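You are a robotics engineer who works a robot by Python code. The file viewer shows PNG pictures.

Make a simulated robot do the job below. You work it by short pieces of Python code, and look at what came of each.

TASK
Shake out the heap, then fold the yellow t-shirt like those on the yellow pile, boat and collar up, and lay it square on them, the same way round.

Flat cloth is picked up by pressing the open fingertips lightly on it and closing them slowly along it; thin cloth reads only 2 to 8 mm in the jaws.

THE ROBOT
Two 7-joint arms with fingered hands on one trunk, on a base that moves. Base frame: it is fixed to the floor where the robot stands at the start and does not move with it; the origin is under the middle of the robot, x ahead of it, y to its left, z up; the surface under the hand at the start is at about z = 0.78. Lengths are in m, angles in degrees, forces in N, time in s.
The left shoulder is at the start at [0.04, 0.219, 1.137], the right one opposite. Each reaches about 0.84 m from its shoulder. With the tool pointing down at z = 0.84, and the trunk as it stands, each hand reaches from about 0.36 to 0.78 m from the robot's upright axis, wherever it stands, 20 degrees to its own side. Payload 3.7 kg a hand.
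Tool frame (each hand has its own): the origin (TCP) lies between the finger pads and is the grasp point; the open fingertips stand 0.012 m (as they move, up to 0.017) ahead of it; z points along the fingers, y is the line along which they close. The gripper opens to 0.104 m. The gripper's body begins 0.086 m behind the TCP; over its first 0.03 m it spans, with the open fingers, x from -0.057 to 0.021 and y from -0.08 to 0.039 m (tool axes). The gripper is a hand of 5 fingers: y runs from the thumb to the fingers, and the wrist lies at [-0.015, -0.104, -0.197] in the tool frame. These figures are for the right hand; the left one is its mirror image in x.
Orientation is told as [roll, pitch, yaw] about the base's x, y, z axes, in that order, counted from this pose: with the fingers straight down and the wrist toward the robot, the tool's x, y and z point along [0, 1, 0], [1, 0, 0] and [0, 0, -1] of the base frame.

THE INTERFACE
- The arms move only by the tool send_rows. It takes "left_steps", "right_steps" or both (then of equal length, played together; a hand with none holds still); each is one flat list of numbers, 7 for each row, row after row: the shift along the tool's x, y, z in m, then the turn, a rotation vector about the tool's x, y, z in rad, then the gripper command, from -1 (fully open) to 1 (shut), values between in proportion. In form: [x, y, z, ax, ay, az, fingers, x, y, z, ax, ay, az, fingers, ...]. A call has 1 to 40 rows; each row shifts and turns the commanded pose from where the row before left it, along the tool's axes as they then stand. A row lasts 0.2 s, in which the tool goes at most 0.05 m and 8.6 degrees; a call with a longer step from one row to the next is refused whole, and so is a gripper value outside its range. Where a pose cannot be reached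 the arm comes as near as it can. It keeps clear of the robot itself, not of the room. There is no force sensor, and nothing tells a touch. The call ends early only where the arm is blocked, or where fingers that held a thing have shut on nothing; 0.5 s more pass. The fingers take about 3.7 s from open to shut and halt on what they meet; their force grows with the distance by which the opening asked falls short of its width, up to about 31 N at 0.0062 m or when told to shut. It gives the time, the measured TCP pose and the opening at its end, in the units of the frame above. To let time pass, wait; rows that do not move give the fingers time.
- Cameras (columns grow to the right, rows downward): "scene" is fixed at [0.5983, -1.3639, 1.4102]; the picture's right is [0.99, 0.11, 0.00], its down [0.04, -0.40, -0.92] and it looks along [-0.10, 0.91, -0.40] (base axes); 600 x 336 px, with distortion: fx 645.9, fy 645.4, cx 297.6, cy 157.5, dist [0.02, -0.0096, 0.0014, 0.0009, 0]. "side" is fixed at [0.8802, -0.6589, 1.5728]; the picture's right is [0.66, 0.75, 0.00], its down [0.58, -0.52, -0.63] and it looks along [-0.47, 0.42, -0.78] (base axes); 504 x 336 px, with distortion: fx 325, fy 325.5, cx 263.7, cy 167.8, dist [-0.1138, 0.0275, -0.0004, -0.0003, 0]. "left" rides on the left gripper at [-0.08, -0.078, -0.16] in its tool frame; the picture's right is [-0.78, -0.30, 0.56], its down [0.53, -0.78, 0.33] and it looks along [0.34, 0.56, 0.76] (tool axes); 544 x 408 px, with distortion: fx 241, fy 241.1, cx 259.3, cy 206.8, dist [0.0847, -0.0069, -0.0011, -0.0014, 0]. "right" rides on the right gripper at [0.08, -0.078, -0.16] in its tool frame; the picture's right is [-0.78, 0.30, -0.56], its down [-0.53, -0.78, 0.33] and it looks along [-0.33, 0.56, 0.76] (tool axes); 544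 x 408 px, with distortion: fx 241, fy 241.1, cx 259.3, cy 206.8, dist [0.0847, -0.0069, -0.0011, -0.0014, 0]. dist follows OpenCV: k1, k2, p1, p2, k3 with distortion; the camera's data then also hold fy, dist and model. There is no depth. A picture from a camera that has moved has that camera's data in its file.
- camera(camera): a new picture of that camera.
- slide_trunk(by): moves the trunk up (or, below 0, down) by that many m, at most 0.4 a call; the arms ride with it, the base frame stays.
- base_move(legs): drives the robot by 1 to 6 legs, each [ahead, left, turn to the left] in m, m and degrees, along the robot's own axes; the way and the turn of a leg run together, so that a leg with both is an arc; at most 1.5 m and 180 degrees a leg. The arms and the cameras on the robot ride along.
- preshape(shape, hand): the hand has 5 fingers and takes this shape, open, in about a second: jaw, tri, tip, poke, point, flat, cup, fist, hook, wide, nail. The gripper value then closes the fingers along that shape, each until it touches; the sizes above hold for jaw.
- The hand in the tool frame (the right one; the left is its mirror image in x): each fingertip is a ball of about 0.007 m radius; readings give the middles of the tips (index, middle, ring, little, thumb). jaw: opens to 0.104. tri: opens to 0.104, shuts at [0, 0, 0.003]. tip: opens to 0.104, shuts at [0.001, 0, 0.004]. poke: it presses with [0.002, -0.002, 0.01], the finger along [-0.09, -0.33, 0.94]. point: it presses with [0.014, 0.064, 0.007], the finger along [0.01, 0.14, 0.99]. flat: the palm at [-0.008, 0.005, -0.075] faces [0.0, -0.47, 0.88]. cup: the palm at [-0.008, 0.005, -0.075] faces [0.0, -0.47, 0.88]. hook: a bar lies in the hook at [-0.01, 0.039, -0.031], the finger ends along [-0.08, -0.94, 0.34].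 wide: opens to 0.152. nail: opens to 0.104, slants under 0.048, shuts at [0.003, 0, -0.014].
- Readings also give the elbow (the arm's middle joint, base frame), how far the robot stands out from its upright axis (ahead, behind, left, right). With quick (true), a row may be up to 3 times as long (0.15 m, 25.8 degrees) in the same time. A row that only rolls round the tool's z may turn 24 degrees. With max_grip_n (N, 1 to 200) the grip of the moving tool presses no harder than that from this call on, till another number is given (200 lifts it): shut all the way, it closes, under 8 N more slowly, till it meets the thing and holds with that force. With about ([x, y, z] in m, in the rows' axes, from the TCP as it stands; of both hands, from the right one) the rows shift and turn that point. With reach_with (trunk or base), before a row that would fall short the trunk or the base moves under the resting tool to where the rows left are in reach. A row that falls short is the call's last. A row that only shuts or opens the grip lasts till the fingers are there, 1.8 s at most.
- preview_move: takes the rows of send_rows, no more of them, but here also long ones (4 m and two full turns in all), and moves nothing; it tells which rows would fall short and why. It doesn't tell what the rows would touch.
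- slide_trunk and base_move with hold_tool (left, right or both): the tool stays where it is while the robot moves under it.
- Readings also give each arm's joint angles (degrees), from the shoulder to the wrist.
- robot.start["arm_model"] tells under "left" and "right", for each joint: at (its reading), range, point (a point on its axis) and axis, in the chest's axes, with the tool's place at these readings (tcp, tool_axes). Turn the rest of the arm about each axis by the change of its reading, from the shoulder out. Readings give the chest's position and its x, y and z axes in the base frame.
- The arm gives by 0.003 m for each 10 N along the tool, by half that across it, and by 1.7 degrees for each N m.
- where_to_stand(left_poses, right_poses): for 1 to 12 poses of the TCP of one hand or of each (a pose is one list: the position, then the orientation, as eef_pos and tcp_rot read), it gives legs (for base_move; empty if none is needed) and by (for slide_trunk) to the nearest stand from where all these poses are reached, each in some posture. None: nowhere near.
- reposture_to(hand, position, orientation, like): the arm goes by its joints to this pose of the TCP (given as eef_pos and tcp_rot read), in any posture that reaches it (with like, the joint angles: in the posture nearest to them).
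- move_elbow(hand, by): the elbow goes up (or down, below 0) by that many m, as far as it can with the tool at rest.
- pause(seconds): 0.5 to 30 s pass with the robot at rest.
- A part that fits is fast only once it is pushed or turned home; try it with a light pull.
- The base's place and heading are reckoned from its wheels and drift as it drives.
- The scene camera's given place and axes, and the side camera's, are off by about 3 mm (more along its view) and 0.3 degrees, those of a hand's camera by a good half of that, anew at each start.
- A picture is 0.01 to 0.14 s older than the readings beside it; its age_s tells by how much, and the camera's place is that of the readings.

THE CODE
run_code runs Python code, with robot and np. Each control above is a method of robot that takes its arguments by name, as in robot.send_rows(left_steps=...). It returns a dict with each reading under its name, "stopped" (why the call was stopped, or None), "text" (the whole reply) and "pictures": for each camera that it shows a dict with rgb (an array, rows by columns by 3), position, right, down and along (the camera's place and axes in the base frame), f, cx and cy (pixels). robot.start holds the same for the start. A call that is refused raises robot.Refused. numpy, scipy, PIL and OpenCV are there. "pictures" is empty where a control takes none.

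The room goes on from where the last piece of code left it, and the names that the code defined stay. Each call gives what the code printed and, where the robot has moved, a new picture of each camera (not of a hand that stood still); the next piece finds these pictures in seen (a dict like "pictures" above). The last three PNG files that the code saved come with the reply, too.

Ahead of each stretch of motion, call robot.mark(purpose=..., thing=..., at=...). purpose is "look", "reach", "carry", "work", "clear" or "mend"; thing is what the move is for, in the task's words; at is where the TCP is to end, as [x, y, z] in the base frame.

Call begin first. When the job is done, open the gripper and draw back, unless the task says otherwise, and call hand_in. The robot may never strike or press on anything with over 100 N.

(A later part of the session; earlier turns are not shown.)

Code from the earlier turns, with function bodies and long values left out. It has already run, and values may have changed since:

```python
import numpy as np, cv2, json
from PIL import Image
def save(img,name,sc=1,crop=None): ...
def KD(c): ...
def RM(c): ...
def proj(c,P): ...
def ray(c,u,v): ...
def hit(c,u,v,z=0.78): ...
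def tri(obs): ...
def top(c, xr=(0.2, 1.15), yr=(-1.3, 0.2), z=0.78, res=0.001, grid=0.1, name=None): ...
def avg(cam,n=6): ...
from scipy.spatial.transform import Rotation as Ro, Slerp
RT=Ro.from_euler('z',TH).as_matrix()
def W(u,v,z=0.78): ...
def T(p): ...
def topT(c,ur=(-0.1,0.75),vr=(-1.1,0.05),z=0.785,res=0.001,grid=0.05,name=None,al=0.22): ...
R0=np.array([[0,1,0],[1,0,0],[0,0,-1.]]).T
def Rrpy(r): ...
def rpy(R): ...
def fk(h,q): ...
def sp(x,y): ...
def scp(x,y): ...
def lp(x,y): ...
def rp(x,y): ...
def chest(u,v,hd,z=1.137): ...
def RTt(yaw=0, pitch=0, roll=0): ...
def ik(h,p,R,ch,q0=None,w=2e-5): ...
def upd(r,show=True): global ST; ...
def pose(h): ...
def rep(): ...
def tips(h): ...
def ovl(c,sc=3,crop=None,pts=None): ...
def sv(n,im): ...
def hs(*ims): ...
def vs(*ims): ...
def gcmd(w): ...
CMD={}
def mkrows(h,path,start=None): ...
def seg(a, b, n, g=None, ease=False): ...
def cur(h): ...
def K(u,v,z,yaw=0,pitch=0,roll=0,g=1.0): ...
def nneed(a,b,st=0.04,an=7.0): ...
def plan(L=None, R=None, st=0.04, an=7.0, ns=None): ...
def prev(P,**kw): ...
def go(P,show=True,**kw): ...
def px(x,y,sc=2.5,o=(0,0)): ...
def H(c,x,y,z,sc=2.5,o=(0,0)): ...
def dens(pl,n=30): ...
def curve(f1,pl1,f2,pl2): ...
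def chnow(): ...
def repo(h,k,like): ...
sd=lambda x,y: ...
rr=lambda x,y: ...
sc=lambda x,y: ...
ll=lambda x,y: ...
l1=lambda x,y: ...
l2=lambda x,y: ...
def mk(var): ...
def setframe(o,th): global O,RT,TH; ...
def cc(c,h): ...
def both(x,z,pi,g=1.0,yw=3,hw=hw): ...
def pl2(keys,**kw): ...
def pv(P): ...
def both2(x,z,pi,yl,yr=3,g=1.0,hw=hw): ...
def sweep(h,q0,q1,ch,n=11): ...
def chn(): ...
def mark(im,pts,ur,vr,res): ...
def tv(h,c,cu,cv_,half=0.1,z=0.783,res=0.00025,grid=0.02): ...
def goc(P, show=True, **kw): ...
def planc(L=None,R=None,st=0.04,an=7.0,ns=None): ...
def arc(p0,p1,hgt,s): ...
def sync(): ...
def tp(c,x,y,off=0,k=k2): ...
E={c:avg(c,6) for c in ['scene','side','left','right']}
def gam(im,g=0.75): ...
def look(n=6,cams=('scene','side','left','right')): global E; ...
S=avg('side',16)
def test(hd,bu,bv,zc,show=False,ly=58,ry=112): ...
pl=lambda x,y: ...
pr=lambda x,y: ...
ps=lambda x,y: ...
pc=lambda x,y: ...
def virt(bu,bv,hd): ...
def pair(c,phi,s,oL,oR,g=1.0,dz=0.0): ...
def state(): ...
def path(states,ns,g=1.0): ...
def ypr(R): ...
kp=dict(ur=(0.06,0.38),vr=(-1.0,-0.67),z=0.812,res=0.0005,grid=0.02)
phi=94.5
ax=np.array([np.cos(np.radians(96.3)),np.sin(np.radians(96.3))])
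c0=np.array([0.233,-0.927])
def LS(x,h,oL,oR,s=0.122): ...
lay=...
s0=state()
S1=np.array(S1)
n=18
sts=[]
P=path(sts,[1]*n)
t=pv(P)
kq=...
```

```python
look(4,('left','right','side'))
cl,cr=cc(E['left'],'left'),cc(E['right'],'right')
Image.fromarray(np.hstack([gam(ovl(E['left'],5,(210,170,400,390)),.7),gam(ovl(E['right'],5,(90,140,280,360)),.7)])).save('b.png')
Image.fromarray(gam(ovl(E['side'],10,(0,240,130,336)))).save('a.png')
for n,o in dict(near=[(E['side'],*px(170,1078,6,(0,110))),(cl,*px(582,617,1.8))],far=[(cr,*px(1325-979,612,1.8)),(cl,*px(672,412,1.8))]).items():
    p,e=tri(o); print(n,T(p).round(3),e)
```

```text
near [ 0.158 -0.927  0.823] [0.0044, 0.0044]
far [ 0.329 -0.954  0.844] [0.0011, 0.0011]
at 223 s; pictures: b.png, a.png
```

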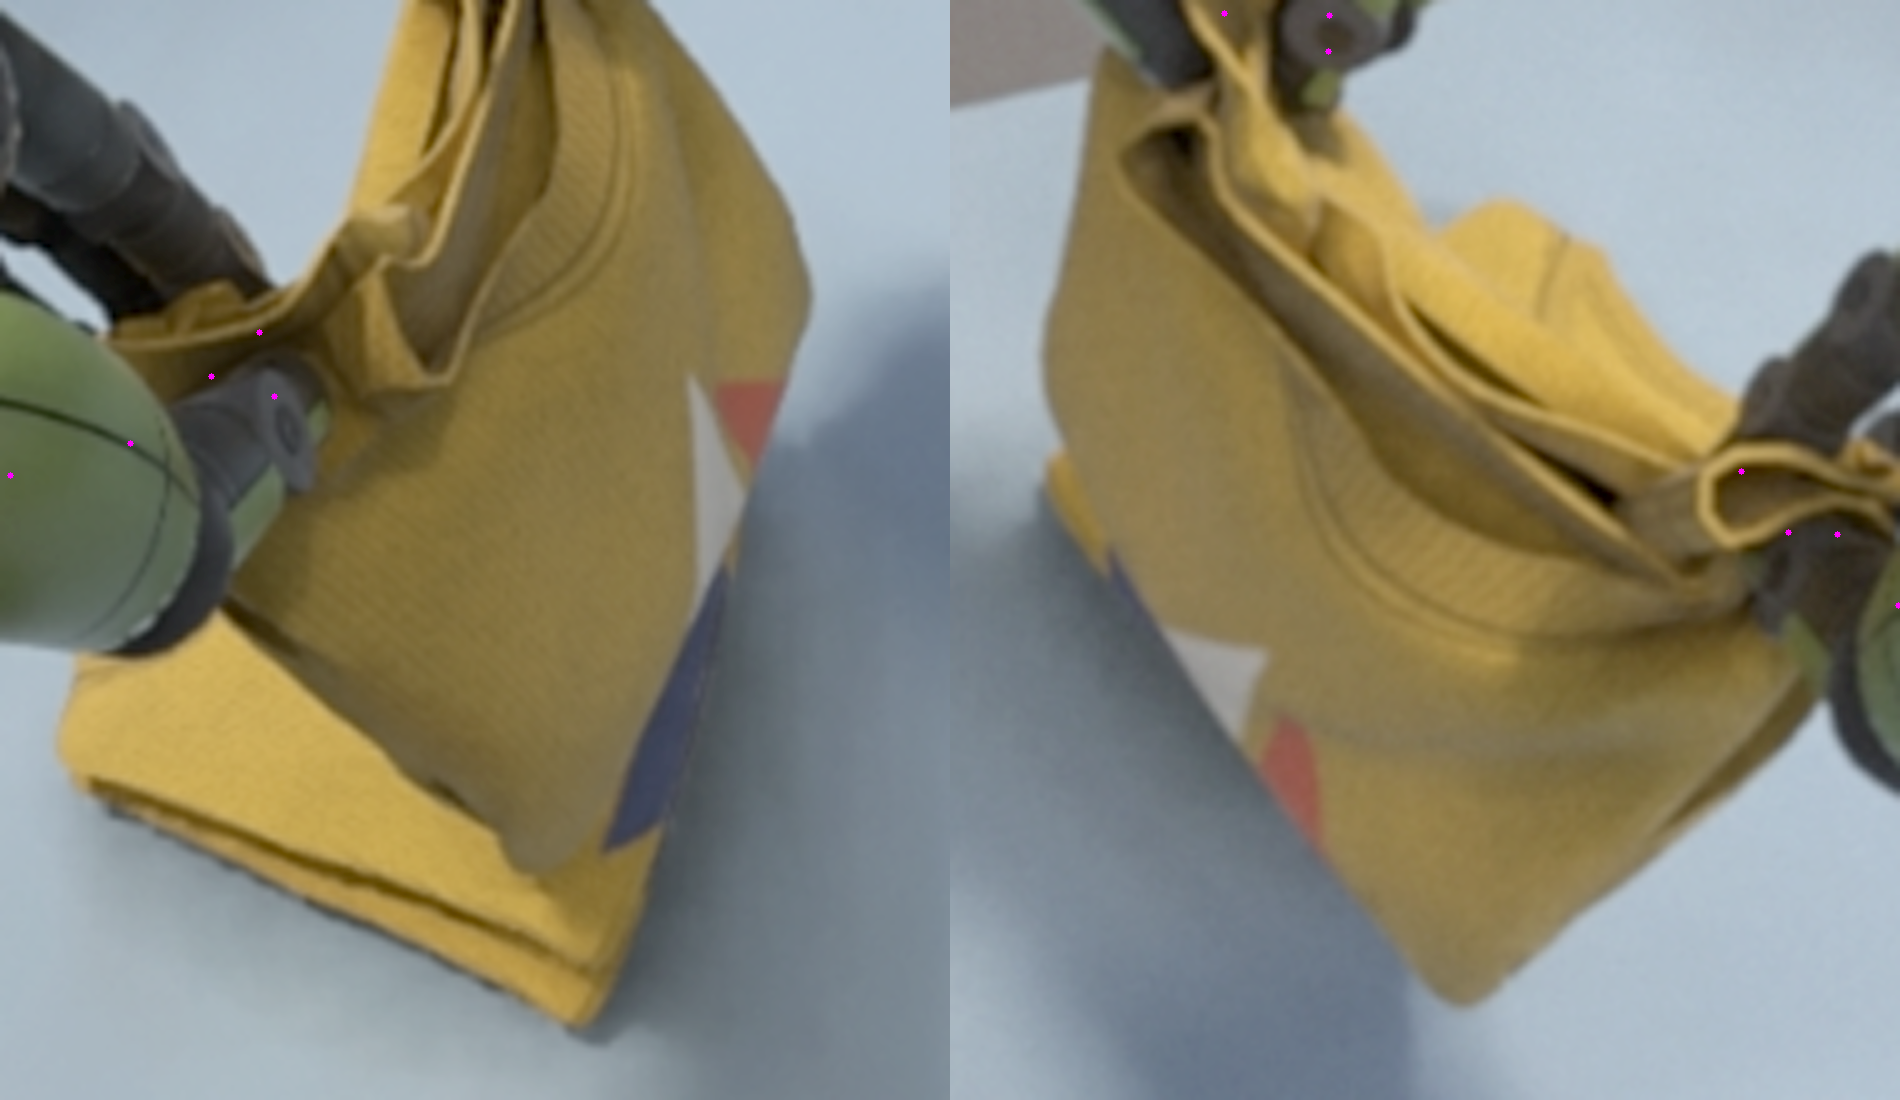

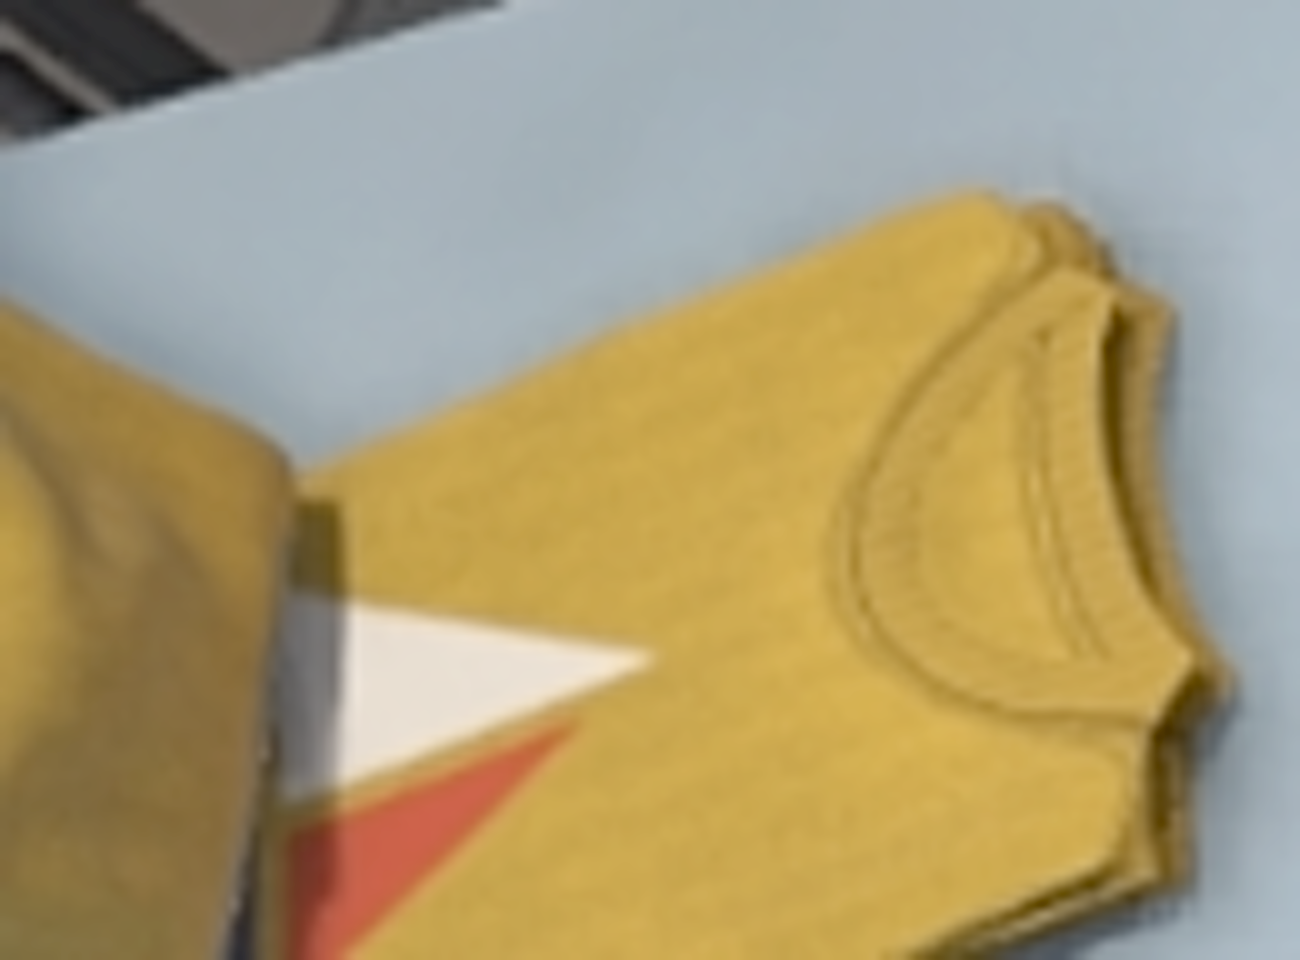

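```python
def pair(c,phi,s,oL,oR,g=1.0,dz=0.0):
    n=np.array([-np.sin(np.radians(phi)),np.cos(np.radians(phi)),0]); c=np.array(c,float)
    return K(*(c+n*s/2+[0,0,dz/2]),phi+oL[0],oL[1],oL[2],g),K(*(c-n*s/2-[0,0,dz/2]),phi+oR[0],oR[1],oR[2],g)
def state():
    a,b=T(CMD['left'][0]),T(CMD['right'][0]); d=a-b; phi=np.degrees(np.arctan2(d[1],d[0]))%360-90
    oL,oR=ypr('left'),ypr('right'); oL[0]-=phi; oR[0]-=phi
    return np.r_[(a+b)/2,phi,np.hypot(d[0],d[1]),oL,oR,d[2]]
def path(states,ns,g=1.0):
    Lk=[];Rk=[];s0=state()
    for s1,n in zip(states,ns):
        s1=np.array(s1,float)
        for i in range(1,n+1):
            s=s0+(s1-s0)*i/n; l,r=pair(s[:3],s[3],s[4],s[5:8],s[8:11],g,s[11]); Lk.append(l);Rk.append(r)
        s0=s1
    return planc(Lk,Rk,ns=[1]*len(Lk))
print(state().round(3))
S2=[0.231,-0.925,1.008,104,0.122,-52,20,-10,24,10,8,0.009]
P=path([S2],[4]); t=pv(P); print(t)
if 'every row' in t:
    robot.mark(purpose='carry',thing='folded yellow t-shirt',at=P['right'][-1][0].tolist())
    goc(P)
    look(4,('left','right','side'))
    cl,cr=cc(E['left'],'left'),cc(E['right'],'right')
    Image.fromarray(np.hstack([gam(ovl(E['left'],5,(210,170,400,390)),.7),gam(ovl(E['right'],5,(90,140,280,360)),.7)])).save('b.png')
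    Image.fromarray(gam(ovl(E['side'],10,(0,240,130,336)))).save('a.png')
    Image.fromarray(np.hstack([topT(cl,**kq),topT(cr,**kq)])).save('c.png')
```

```text
[  0.233  -0.927   1.019  94.5     0.122 -52.     20.    -10.     22.
  10.      8.      0.   ]
every row is in reach
t 224.1 stopped None base [-0.268 -1.035] 42.4 chest z 1.1051
  left [ 0.1718 -0.9404  1.0133] [50.5 20.1 -9.7] w 0.0083 q [106.3, -22.9, -89.7, 90.7, 50.6, -104.8, 118.3] elb [-0.09 -0.77  1.19]
  right [ 0.2909 -0.9117  1.0046] [127.9  10.    7.8] w 0.0032 q [86.9, 53.1, -69.3, 67.0, 127.9, -94.9, -62.4] elb [ 0.22 -1.21  1.1 ]
at 225 s; pictures: scene, right, left, side, b.png, a.png, c.png
```

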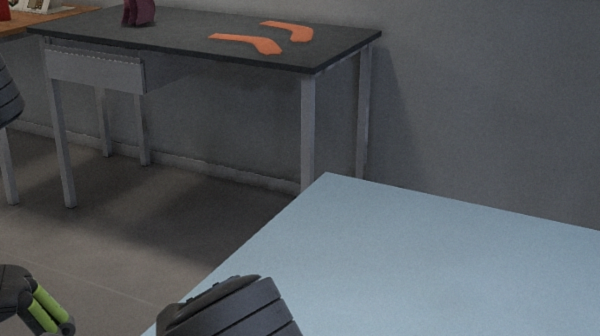

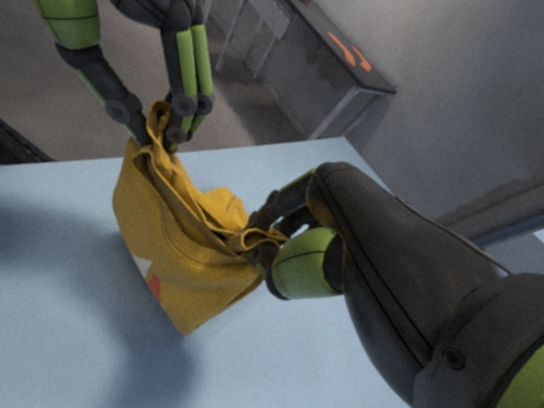

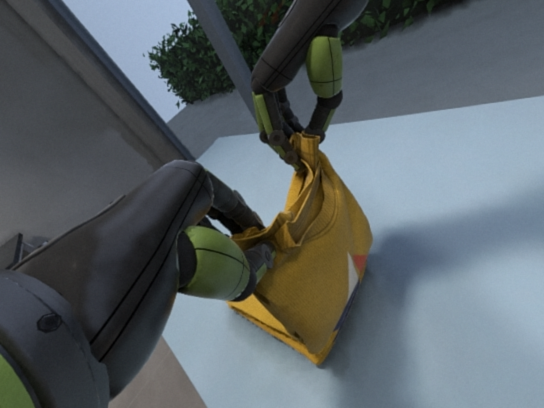

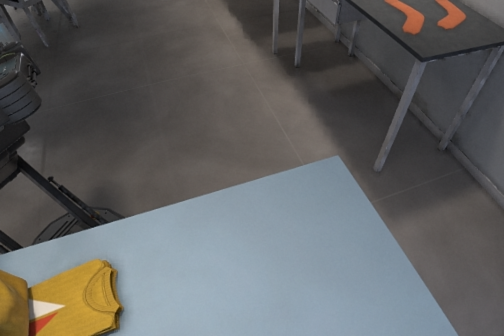

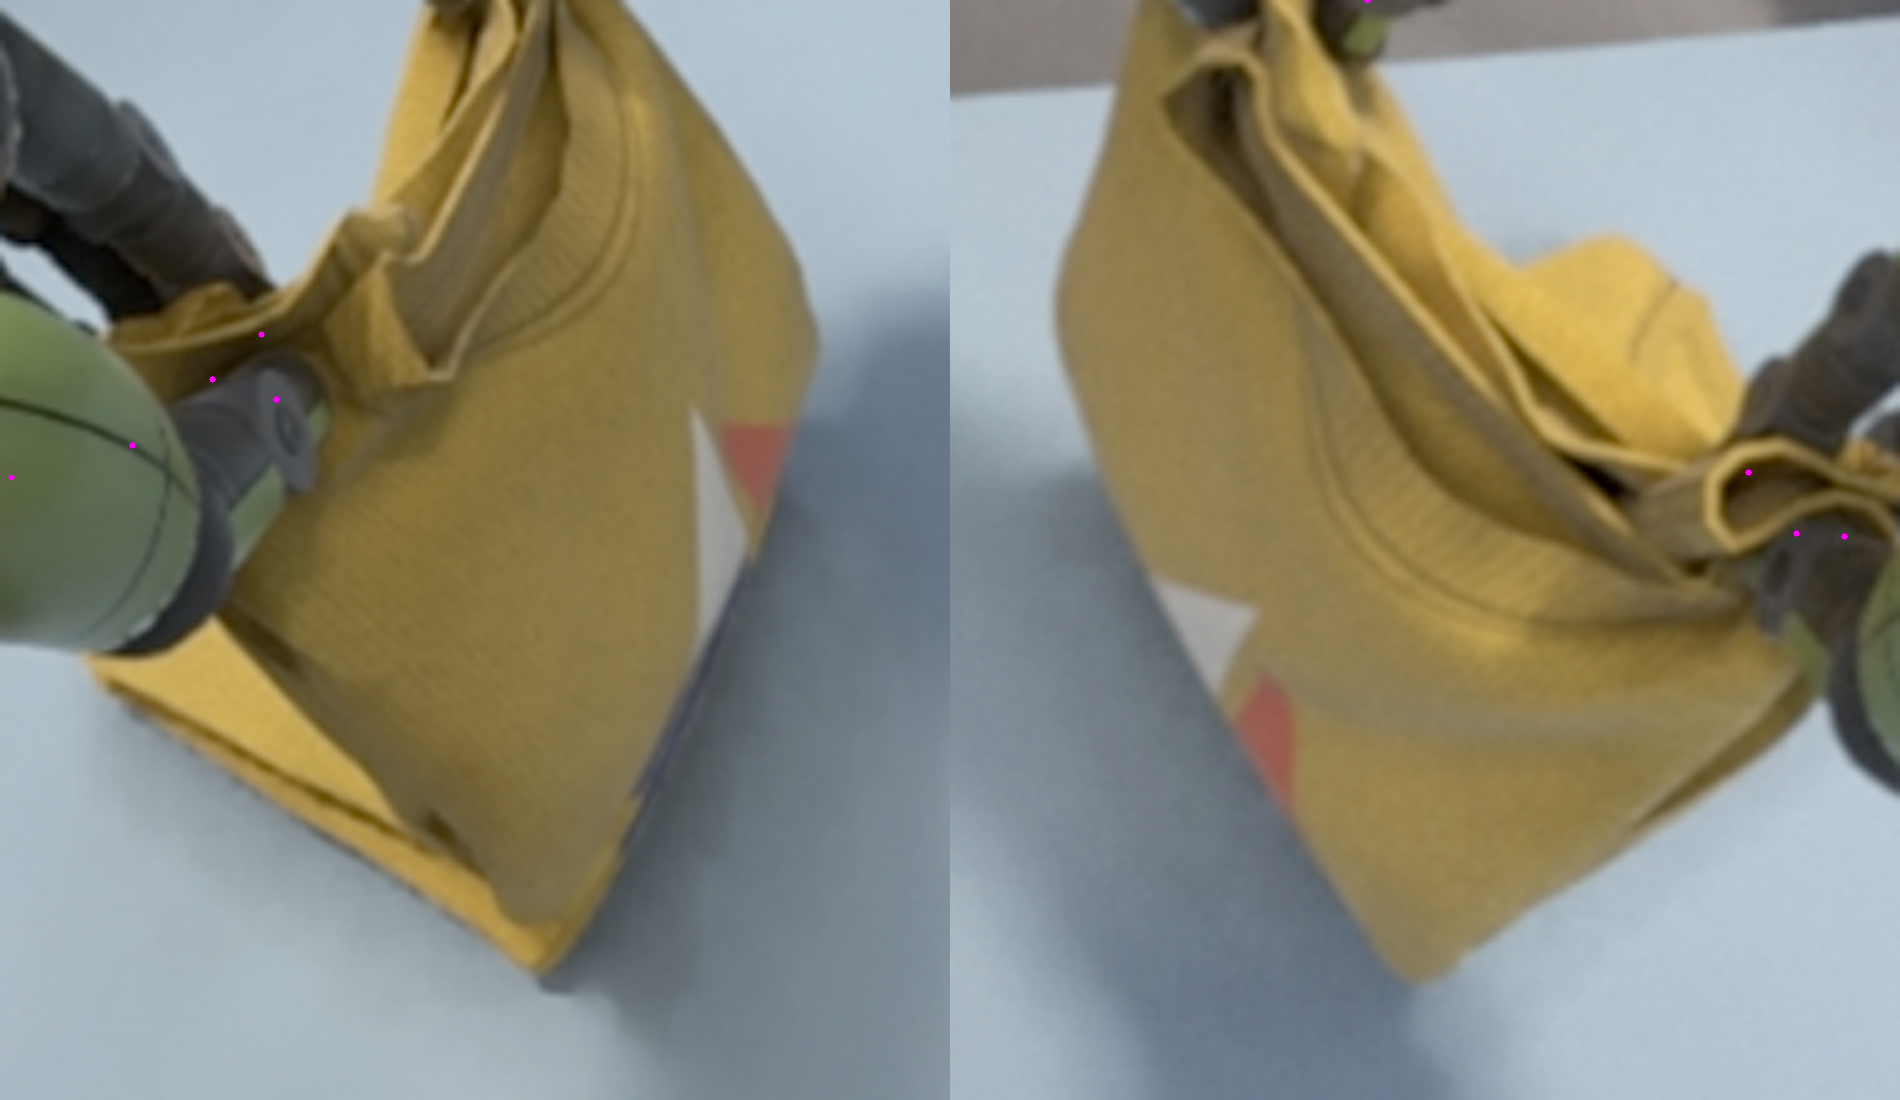

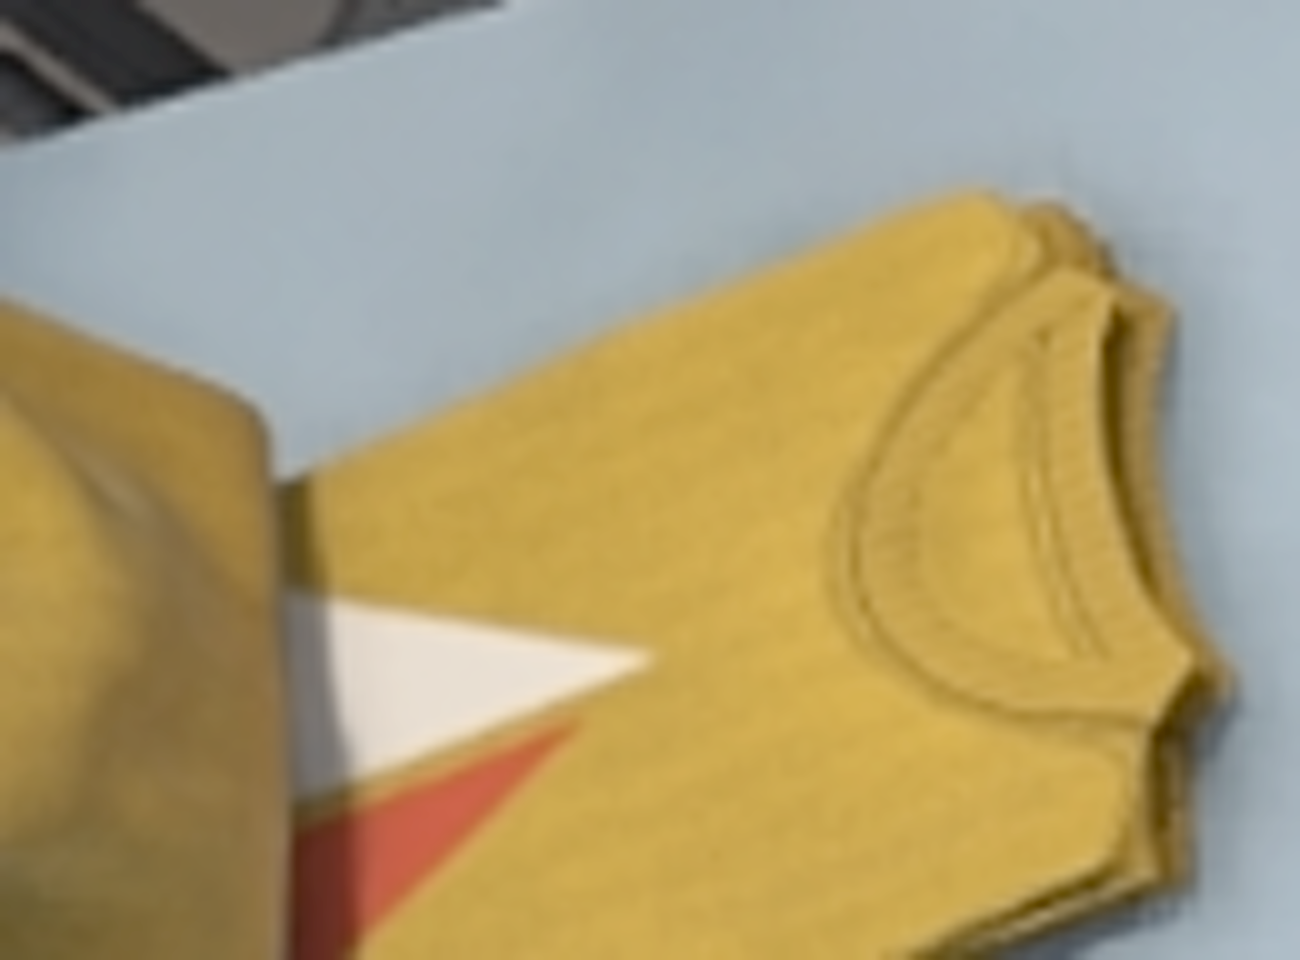

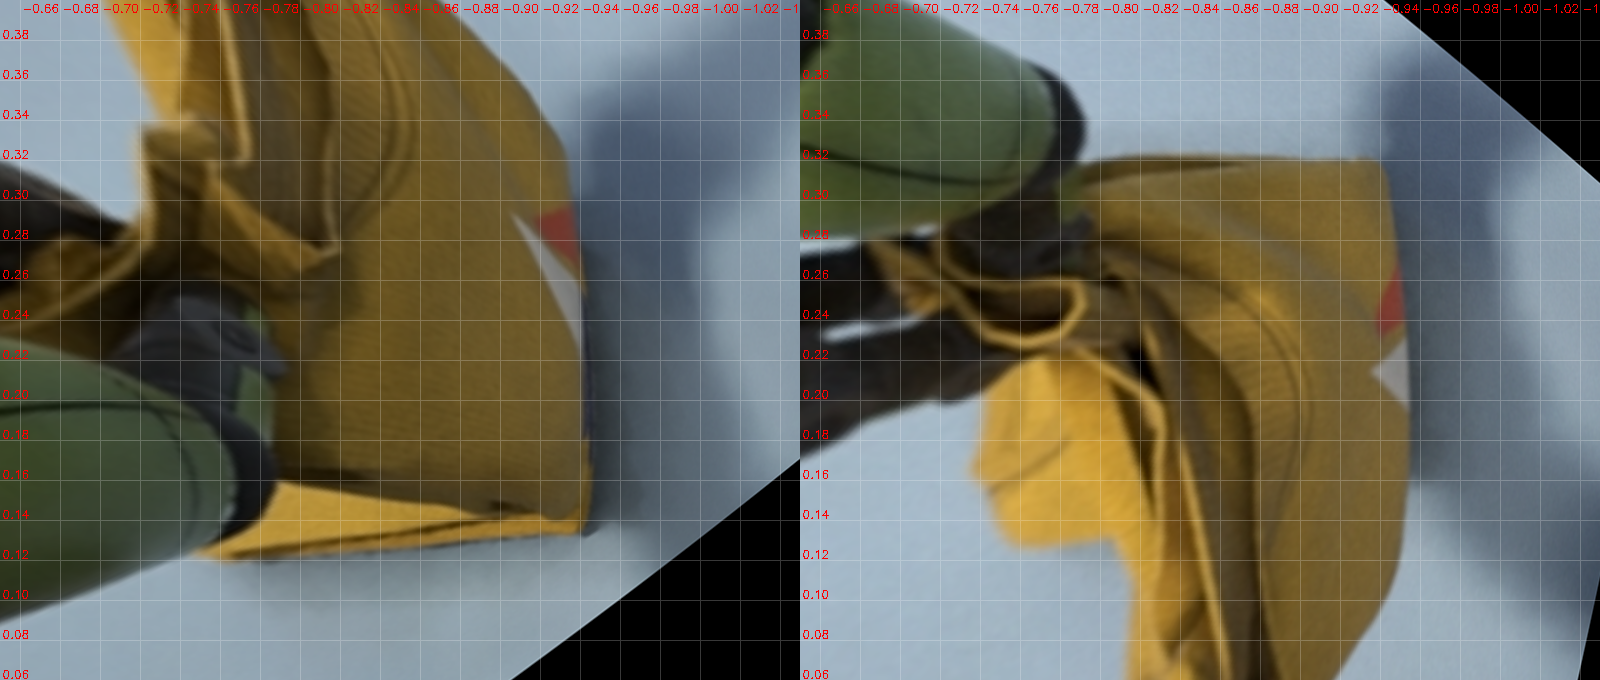

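```python
c0=np.array([0.233,-0.925])
def LS(x,h,phi,oL,oR,dz=0.0,s=0.122,du=0): return [*(c0+ax*x+[du,0]),0.814+h,phi,s,*oL,*oR,dz]
lay=[LS(0.003,0.180,103,(-52,20,-10),(24,10,8),0.009),LS(0.045,0.170,101,(-50,15,-11),(23,6,8),0.009),LS(0.092,0.148,99,(-47,10,-12),(22,2,9),0.008),LS(0.135,0.110,96,(-43,4,-13),(21,-3,9),0.006),LS(0.163,0.068,94,(-40,-3,-14),(20,-8,10),0.004),LS(0.175,0.036,92.5,(-37,-8,-15),(20,-12,10),0.002)]
P=path(lay,[2,3,3,3,3,3]); t=pv(P); print(t)
if 'every row' in t:
    robot.mark(purpose='carry',thing='folded yellow t-shirt',at=P['right'][-1][0].tolist())
    goc(P)
    look(4,('left','right','side'))
    cl,cr=cc(E['left'],'left'),cc(E['right'],'right')
    Image.fromarray(np.hstack([cv2.resize(gam(E[h]['rgb']),None,fx=1.8,fy=1.8,interpolation=cv2.INTER_CUBIC) for h in ['left','right']])).save('b.png')
    Image.fromarray(gam(ovl(E['side'],9,(0,190,160,336)))).save('a.png')
    kz=dict(kq); kz['z']=0.83
    Image.fromarray(np.hstack([topT(cl,**kz),topT(cr,**kz)])).save('c.png')
```

```text
every row is in reach
t 228.9 stopped None base [-0.268 -1.035] 42.4 chest z 1.105
  left [ 0.1574 -0.7534  0.8525] [ 54.2  -7.7 -14.9] w 0.0083 q [86.3, 10.4, -95.1, 93.0, 54.2, -75.8, 106.4] elb [-0.18 -0.61  1.08]
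  right [ 0.2748 -0.7496  0.8498] [112.6 -11.9  10.1] w 0.0032 q [83.6, 22.8, -84.7, 45.8, 108.5, -77.3, -46.6] elb [ 0.2  -1.05  1.07]
at 229 s; pictures: scene, right, left, side, b.png, a.png, c.png
```

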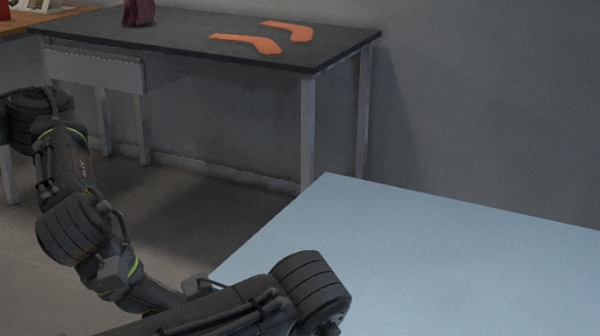

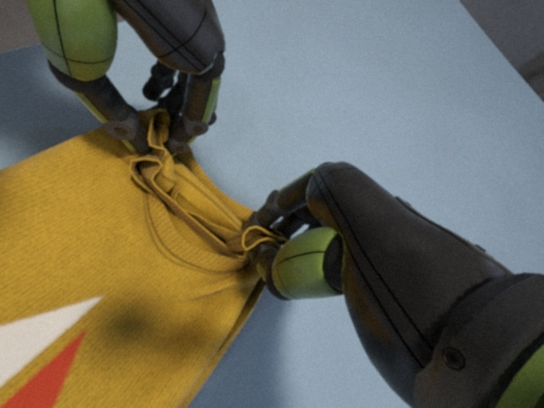

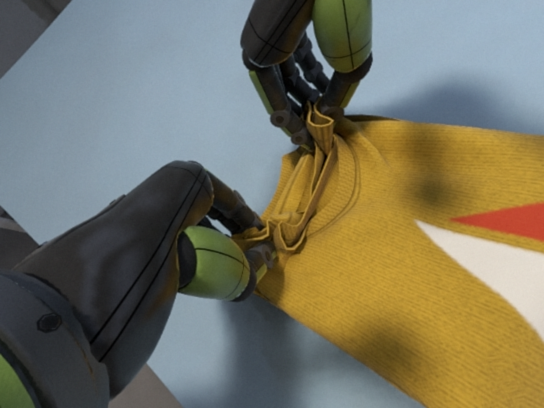

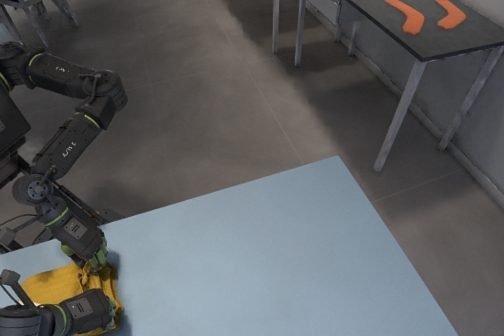

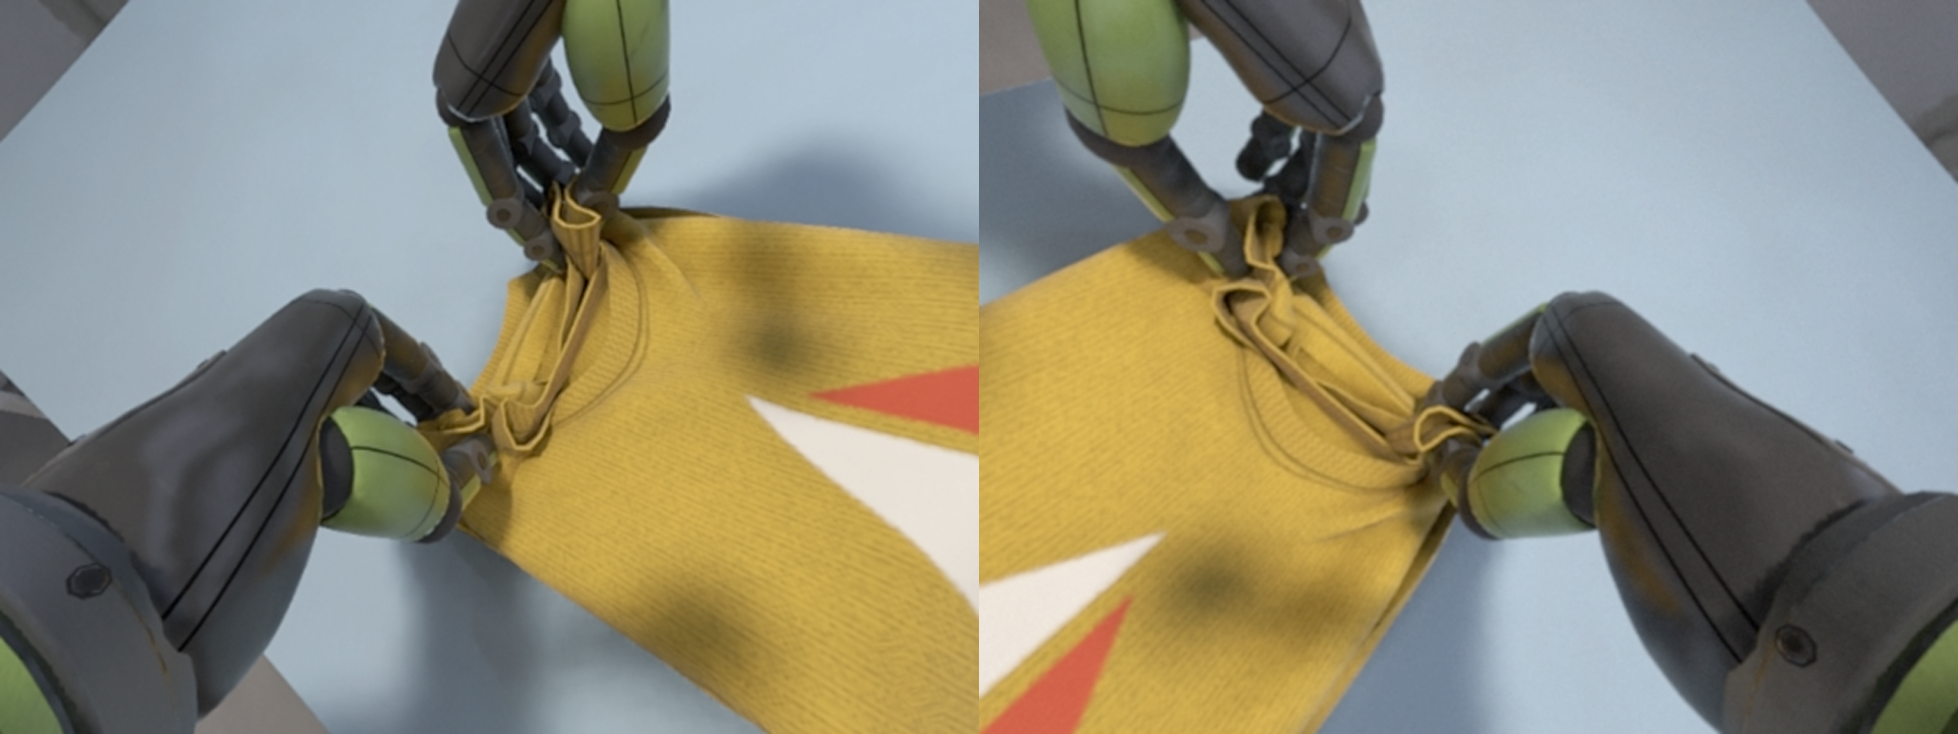

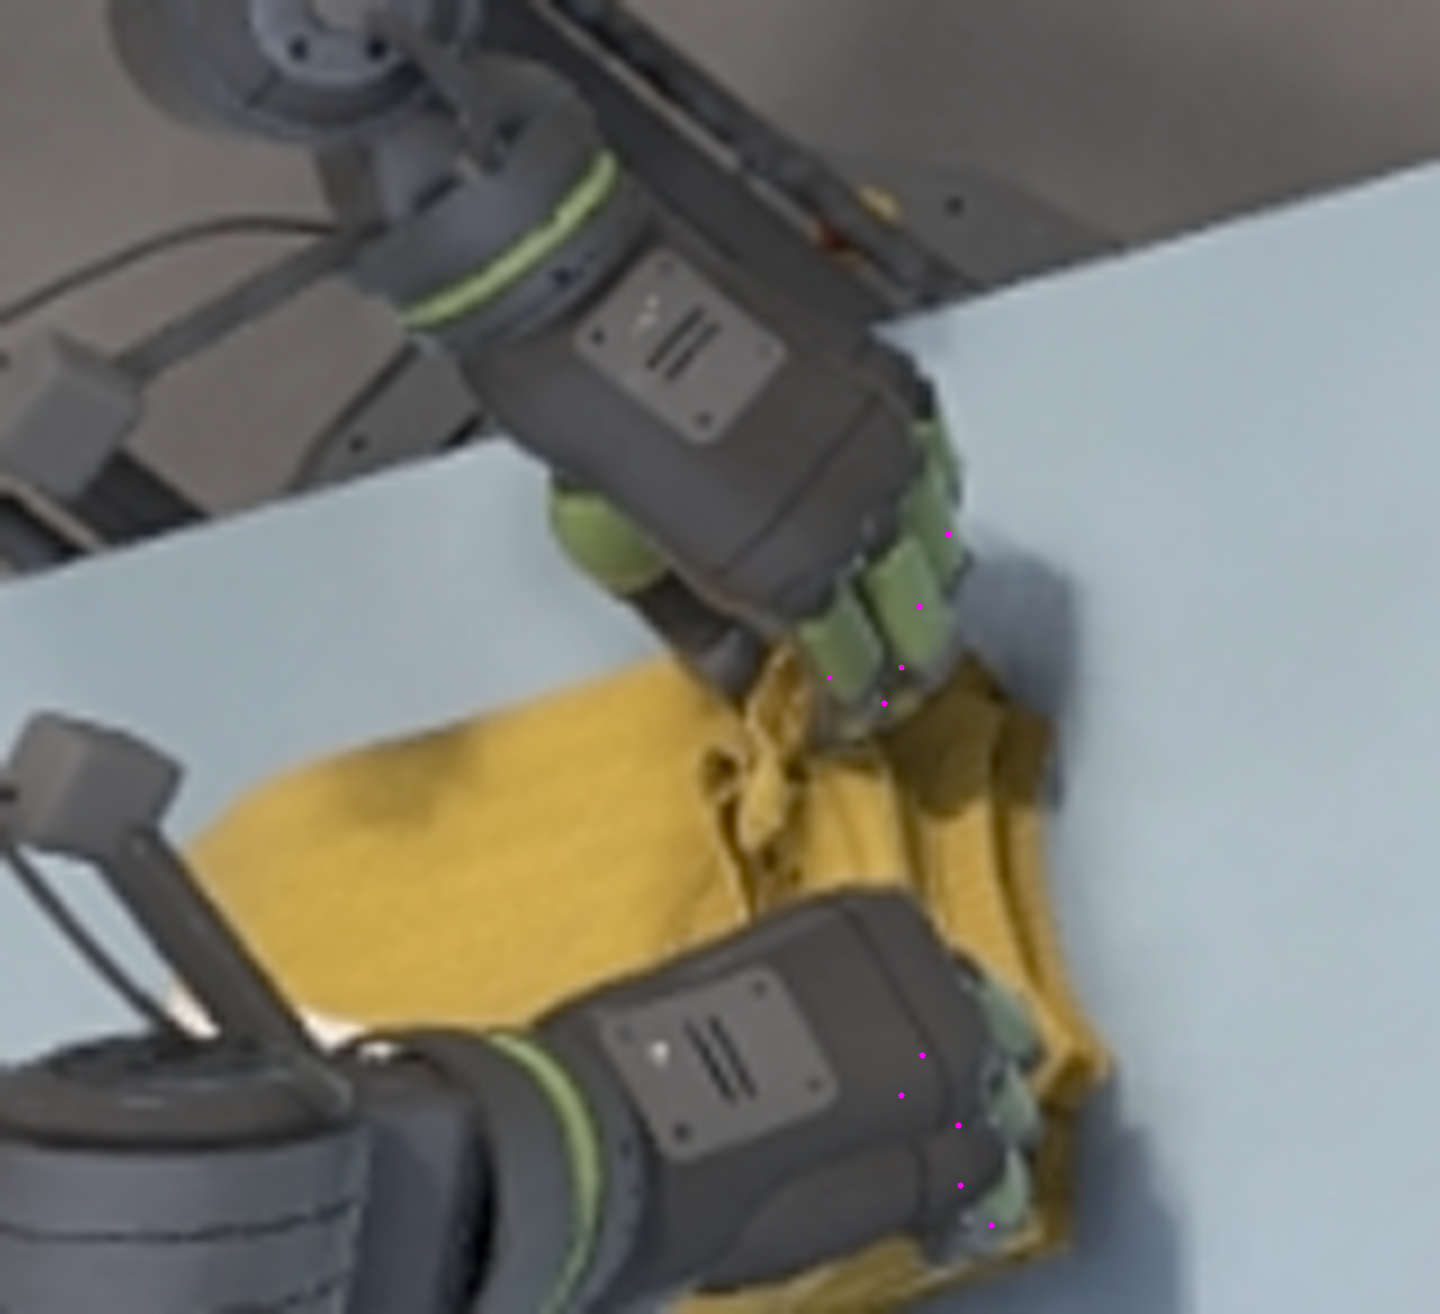

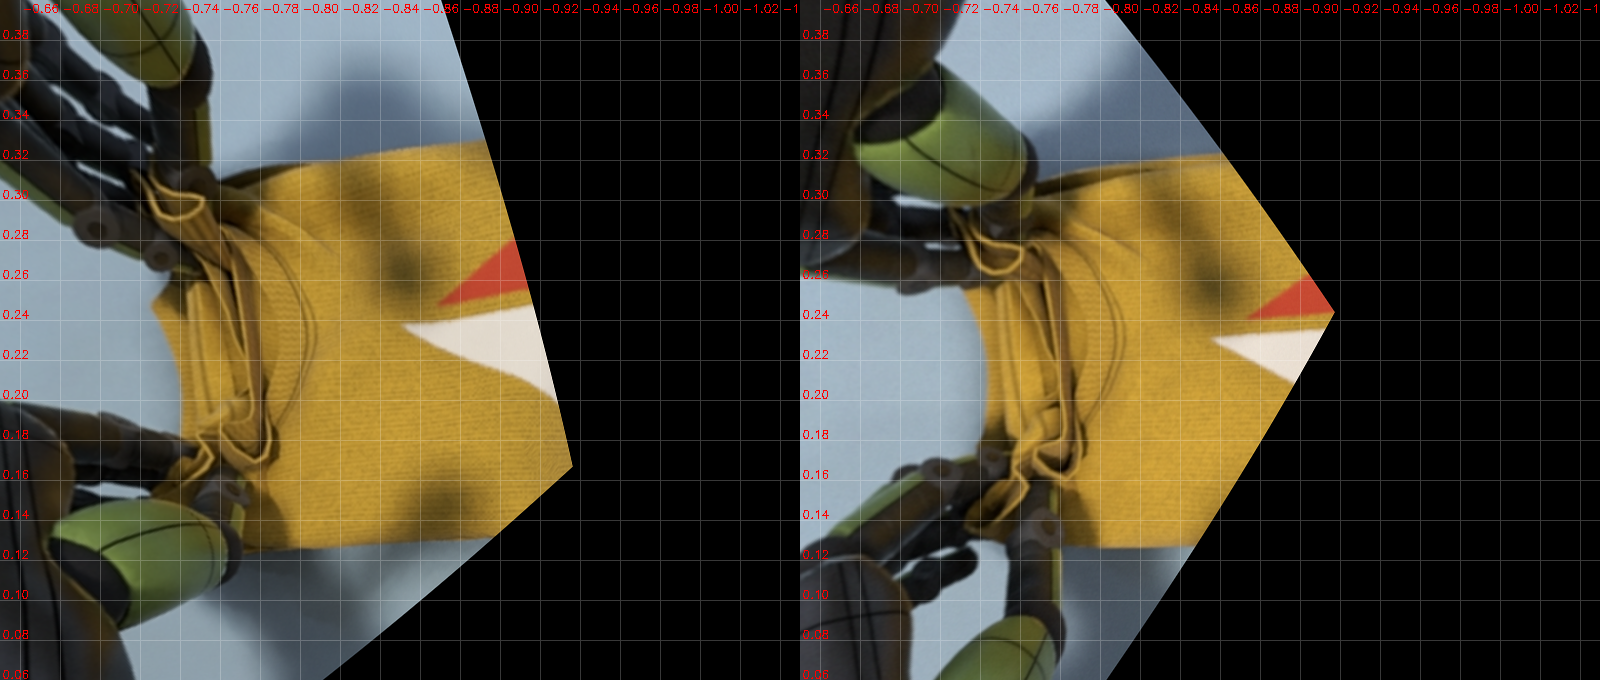

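```python
fw=lambda y:np.array([np.cos(np.radians(y)),np.sin(np.radians(y))])
pL=np.array([0.1574,-0.7534])+ax*0.008+[-0.003,0]; pR=np.array([0.2748,-0.7496])+ax*0.008+[-0.003,0]
g30=gcmd(0.032)
def kk2(h,p,z,pit,g): return K(*p,z,*((55.5,pit,-15) if h=='l' else (112.5,pit-3,10)),g)
oL=pL+fw(55.5)*0.018; oR=pR+fw(112.5)*0.018
Lk=[kk2('l',pL,0.843,-9,1.0),kk2('l',oL,0.845,-5,g30),kk2('l',oL+ax*0.024,0.843,-2,g30),kk2('l',oL+ax*0.036+[-0.012,0],0.90,3,g30)]
Rk=[kk2('r',pR,0.841,-9,1.0),kk2('r',oR,0.843,-5,g30),kk2('r',oR+ax*0.024,0.841,-2,g30),kk2('r',oR+ax*0.030+[0.0,0],0.90,6,g30)]
P=planc(Lk,Rk,ns=[2,7,4,3]); t=pv(P); print(t)
if 'every row' in t:
    robot.mark(purpose='clear',thing='folded yellow t-shirt',at=P['right'][-1][0].tolist())
    goc(P)
    look(4,('left','right','side'))
    cl,cr=cc(E['left'],'left'),cc(E['right'],'right')
    Image.fromarray(np.hstack([cv2.resize(gam(E[h]['rgb']),None,fx=1.8,fy=1.8,interpolation=cv2.INTER_CUBIC) for h in ['left','right']])).save('b.png')
    Image.fromarray(gam(ovl(E['side'],9,(0,190,160,336)))).save('a.png')
    kz=dict(kq); kz['z']=0.835
    Image.fromarray(np.hstack([topT(cl,**kz),topT(cr,**kz)])).save('c.png')
```

```text
every row is in reach
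t 233.3 stopped None base [-0.268 -1.035] 42.4 chest z 1.1062
  left [ 0.1539 -0.6948  0.9017] [ 54.    3.  -14.7] w 0.032 q [91.4, 17.2, -95.7, 98.6, 48.2, -76.2, 105.1] elb [-0.21 -0.58  1.11]
  right [ 0.2611 -0.6968  0.9012] [112.6   3.3   9.9] w 0.0317 q [83.9, 21.0, -77.4, 42.5, 115.7, -73.9, -51.3] elb [ 0.2  -1.04  1.08]
at 233 s; pictures: scene, right, left, side, b.png, a.png, c.png
```

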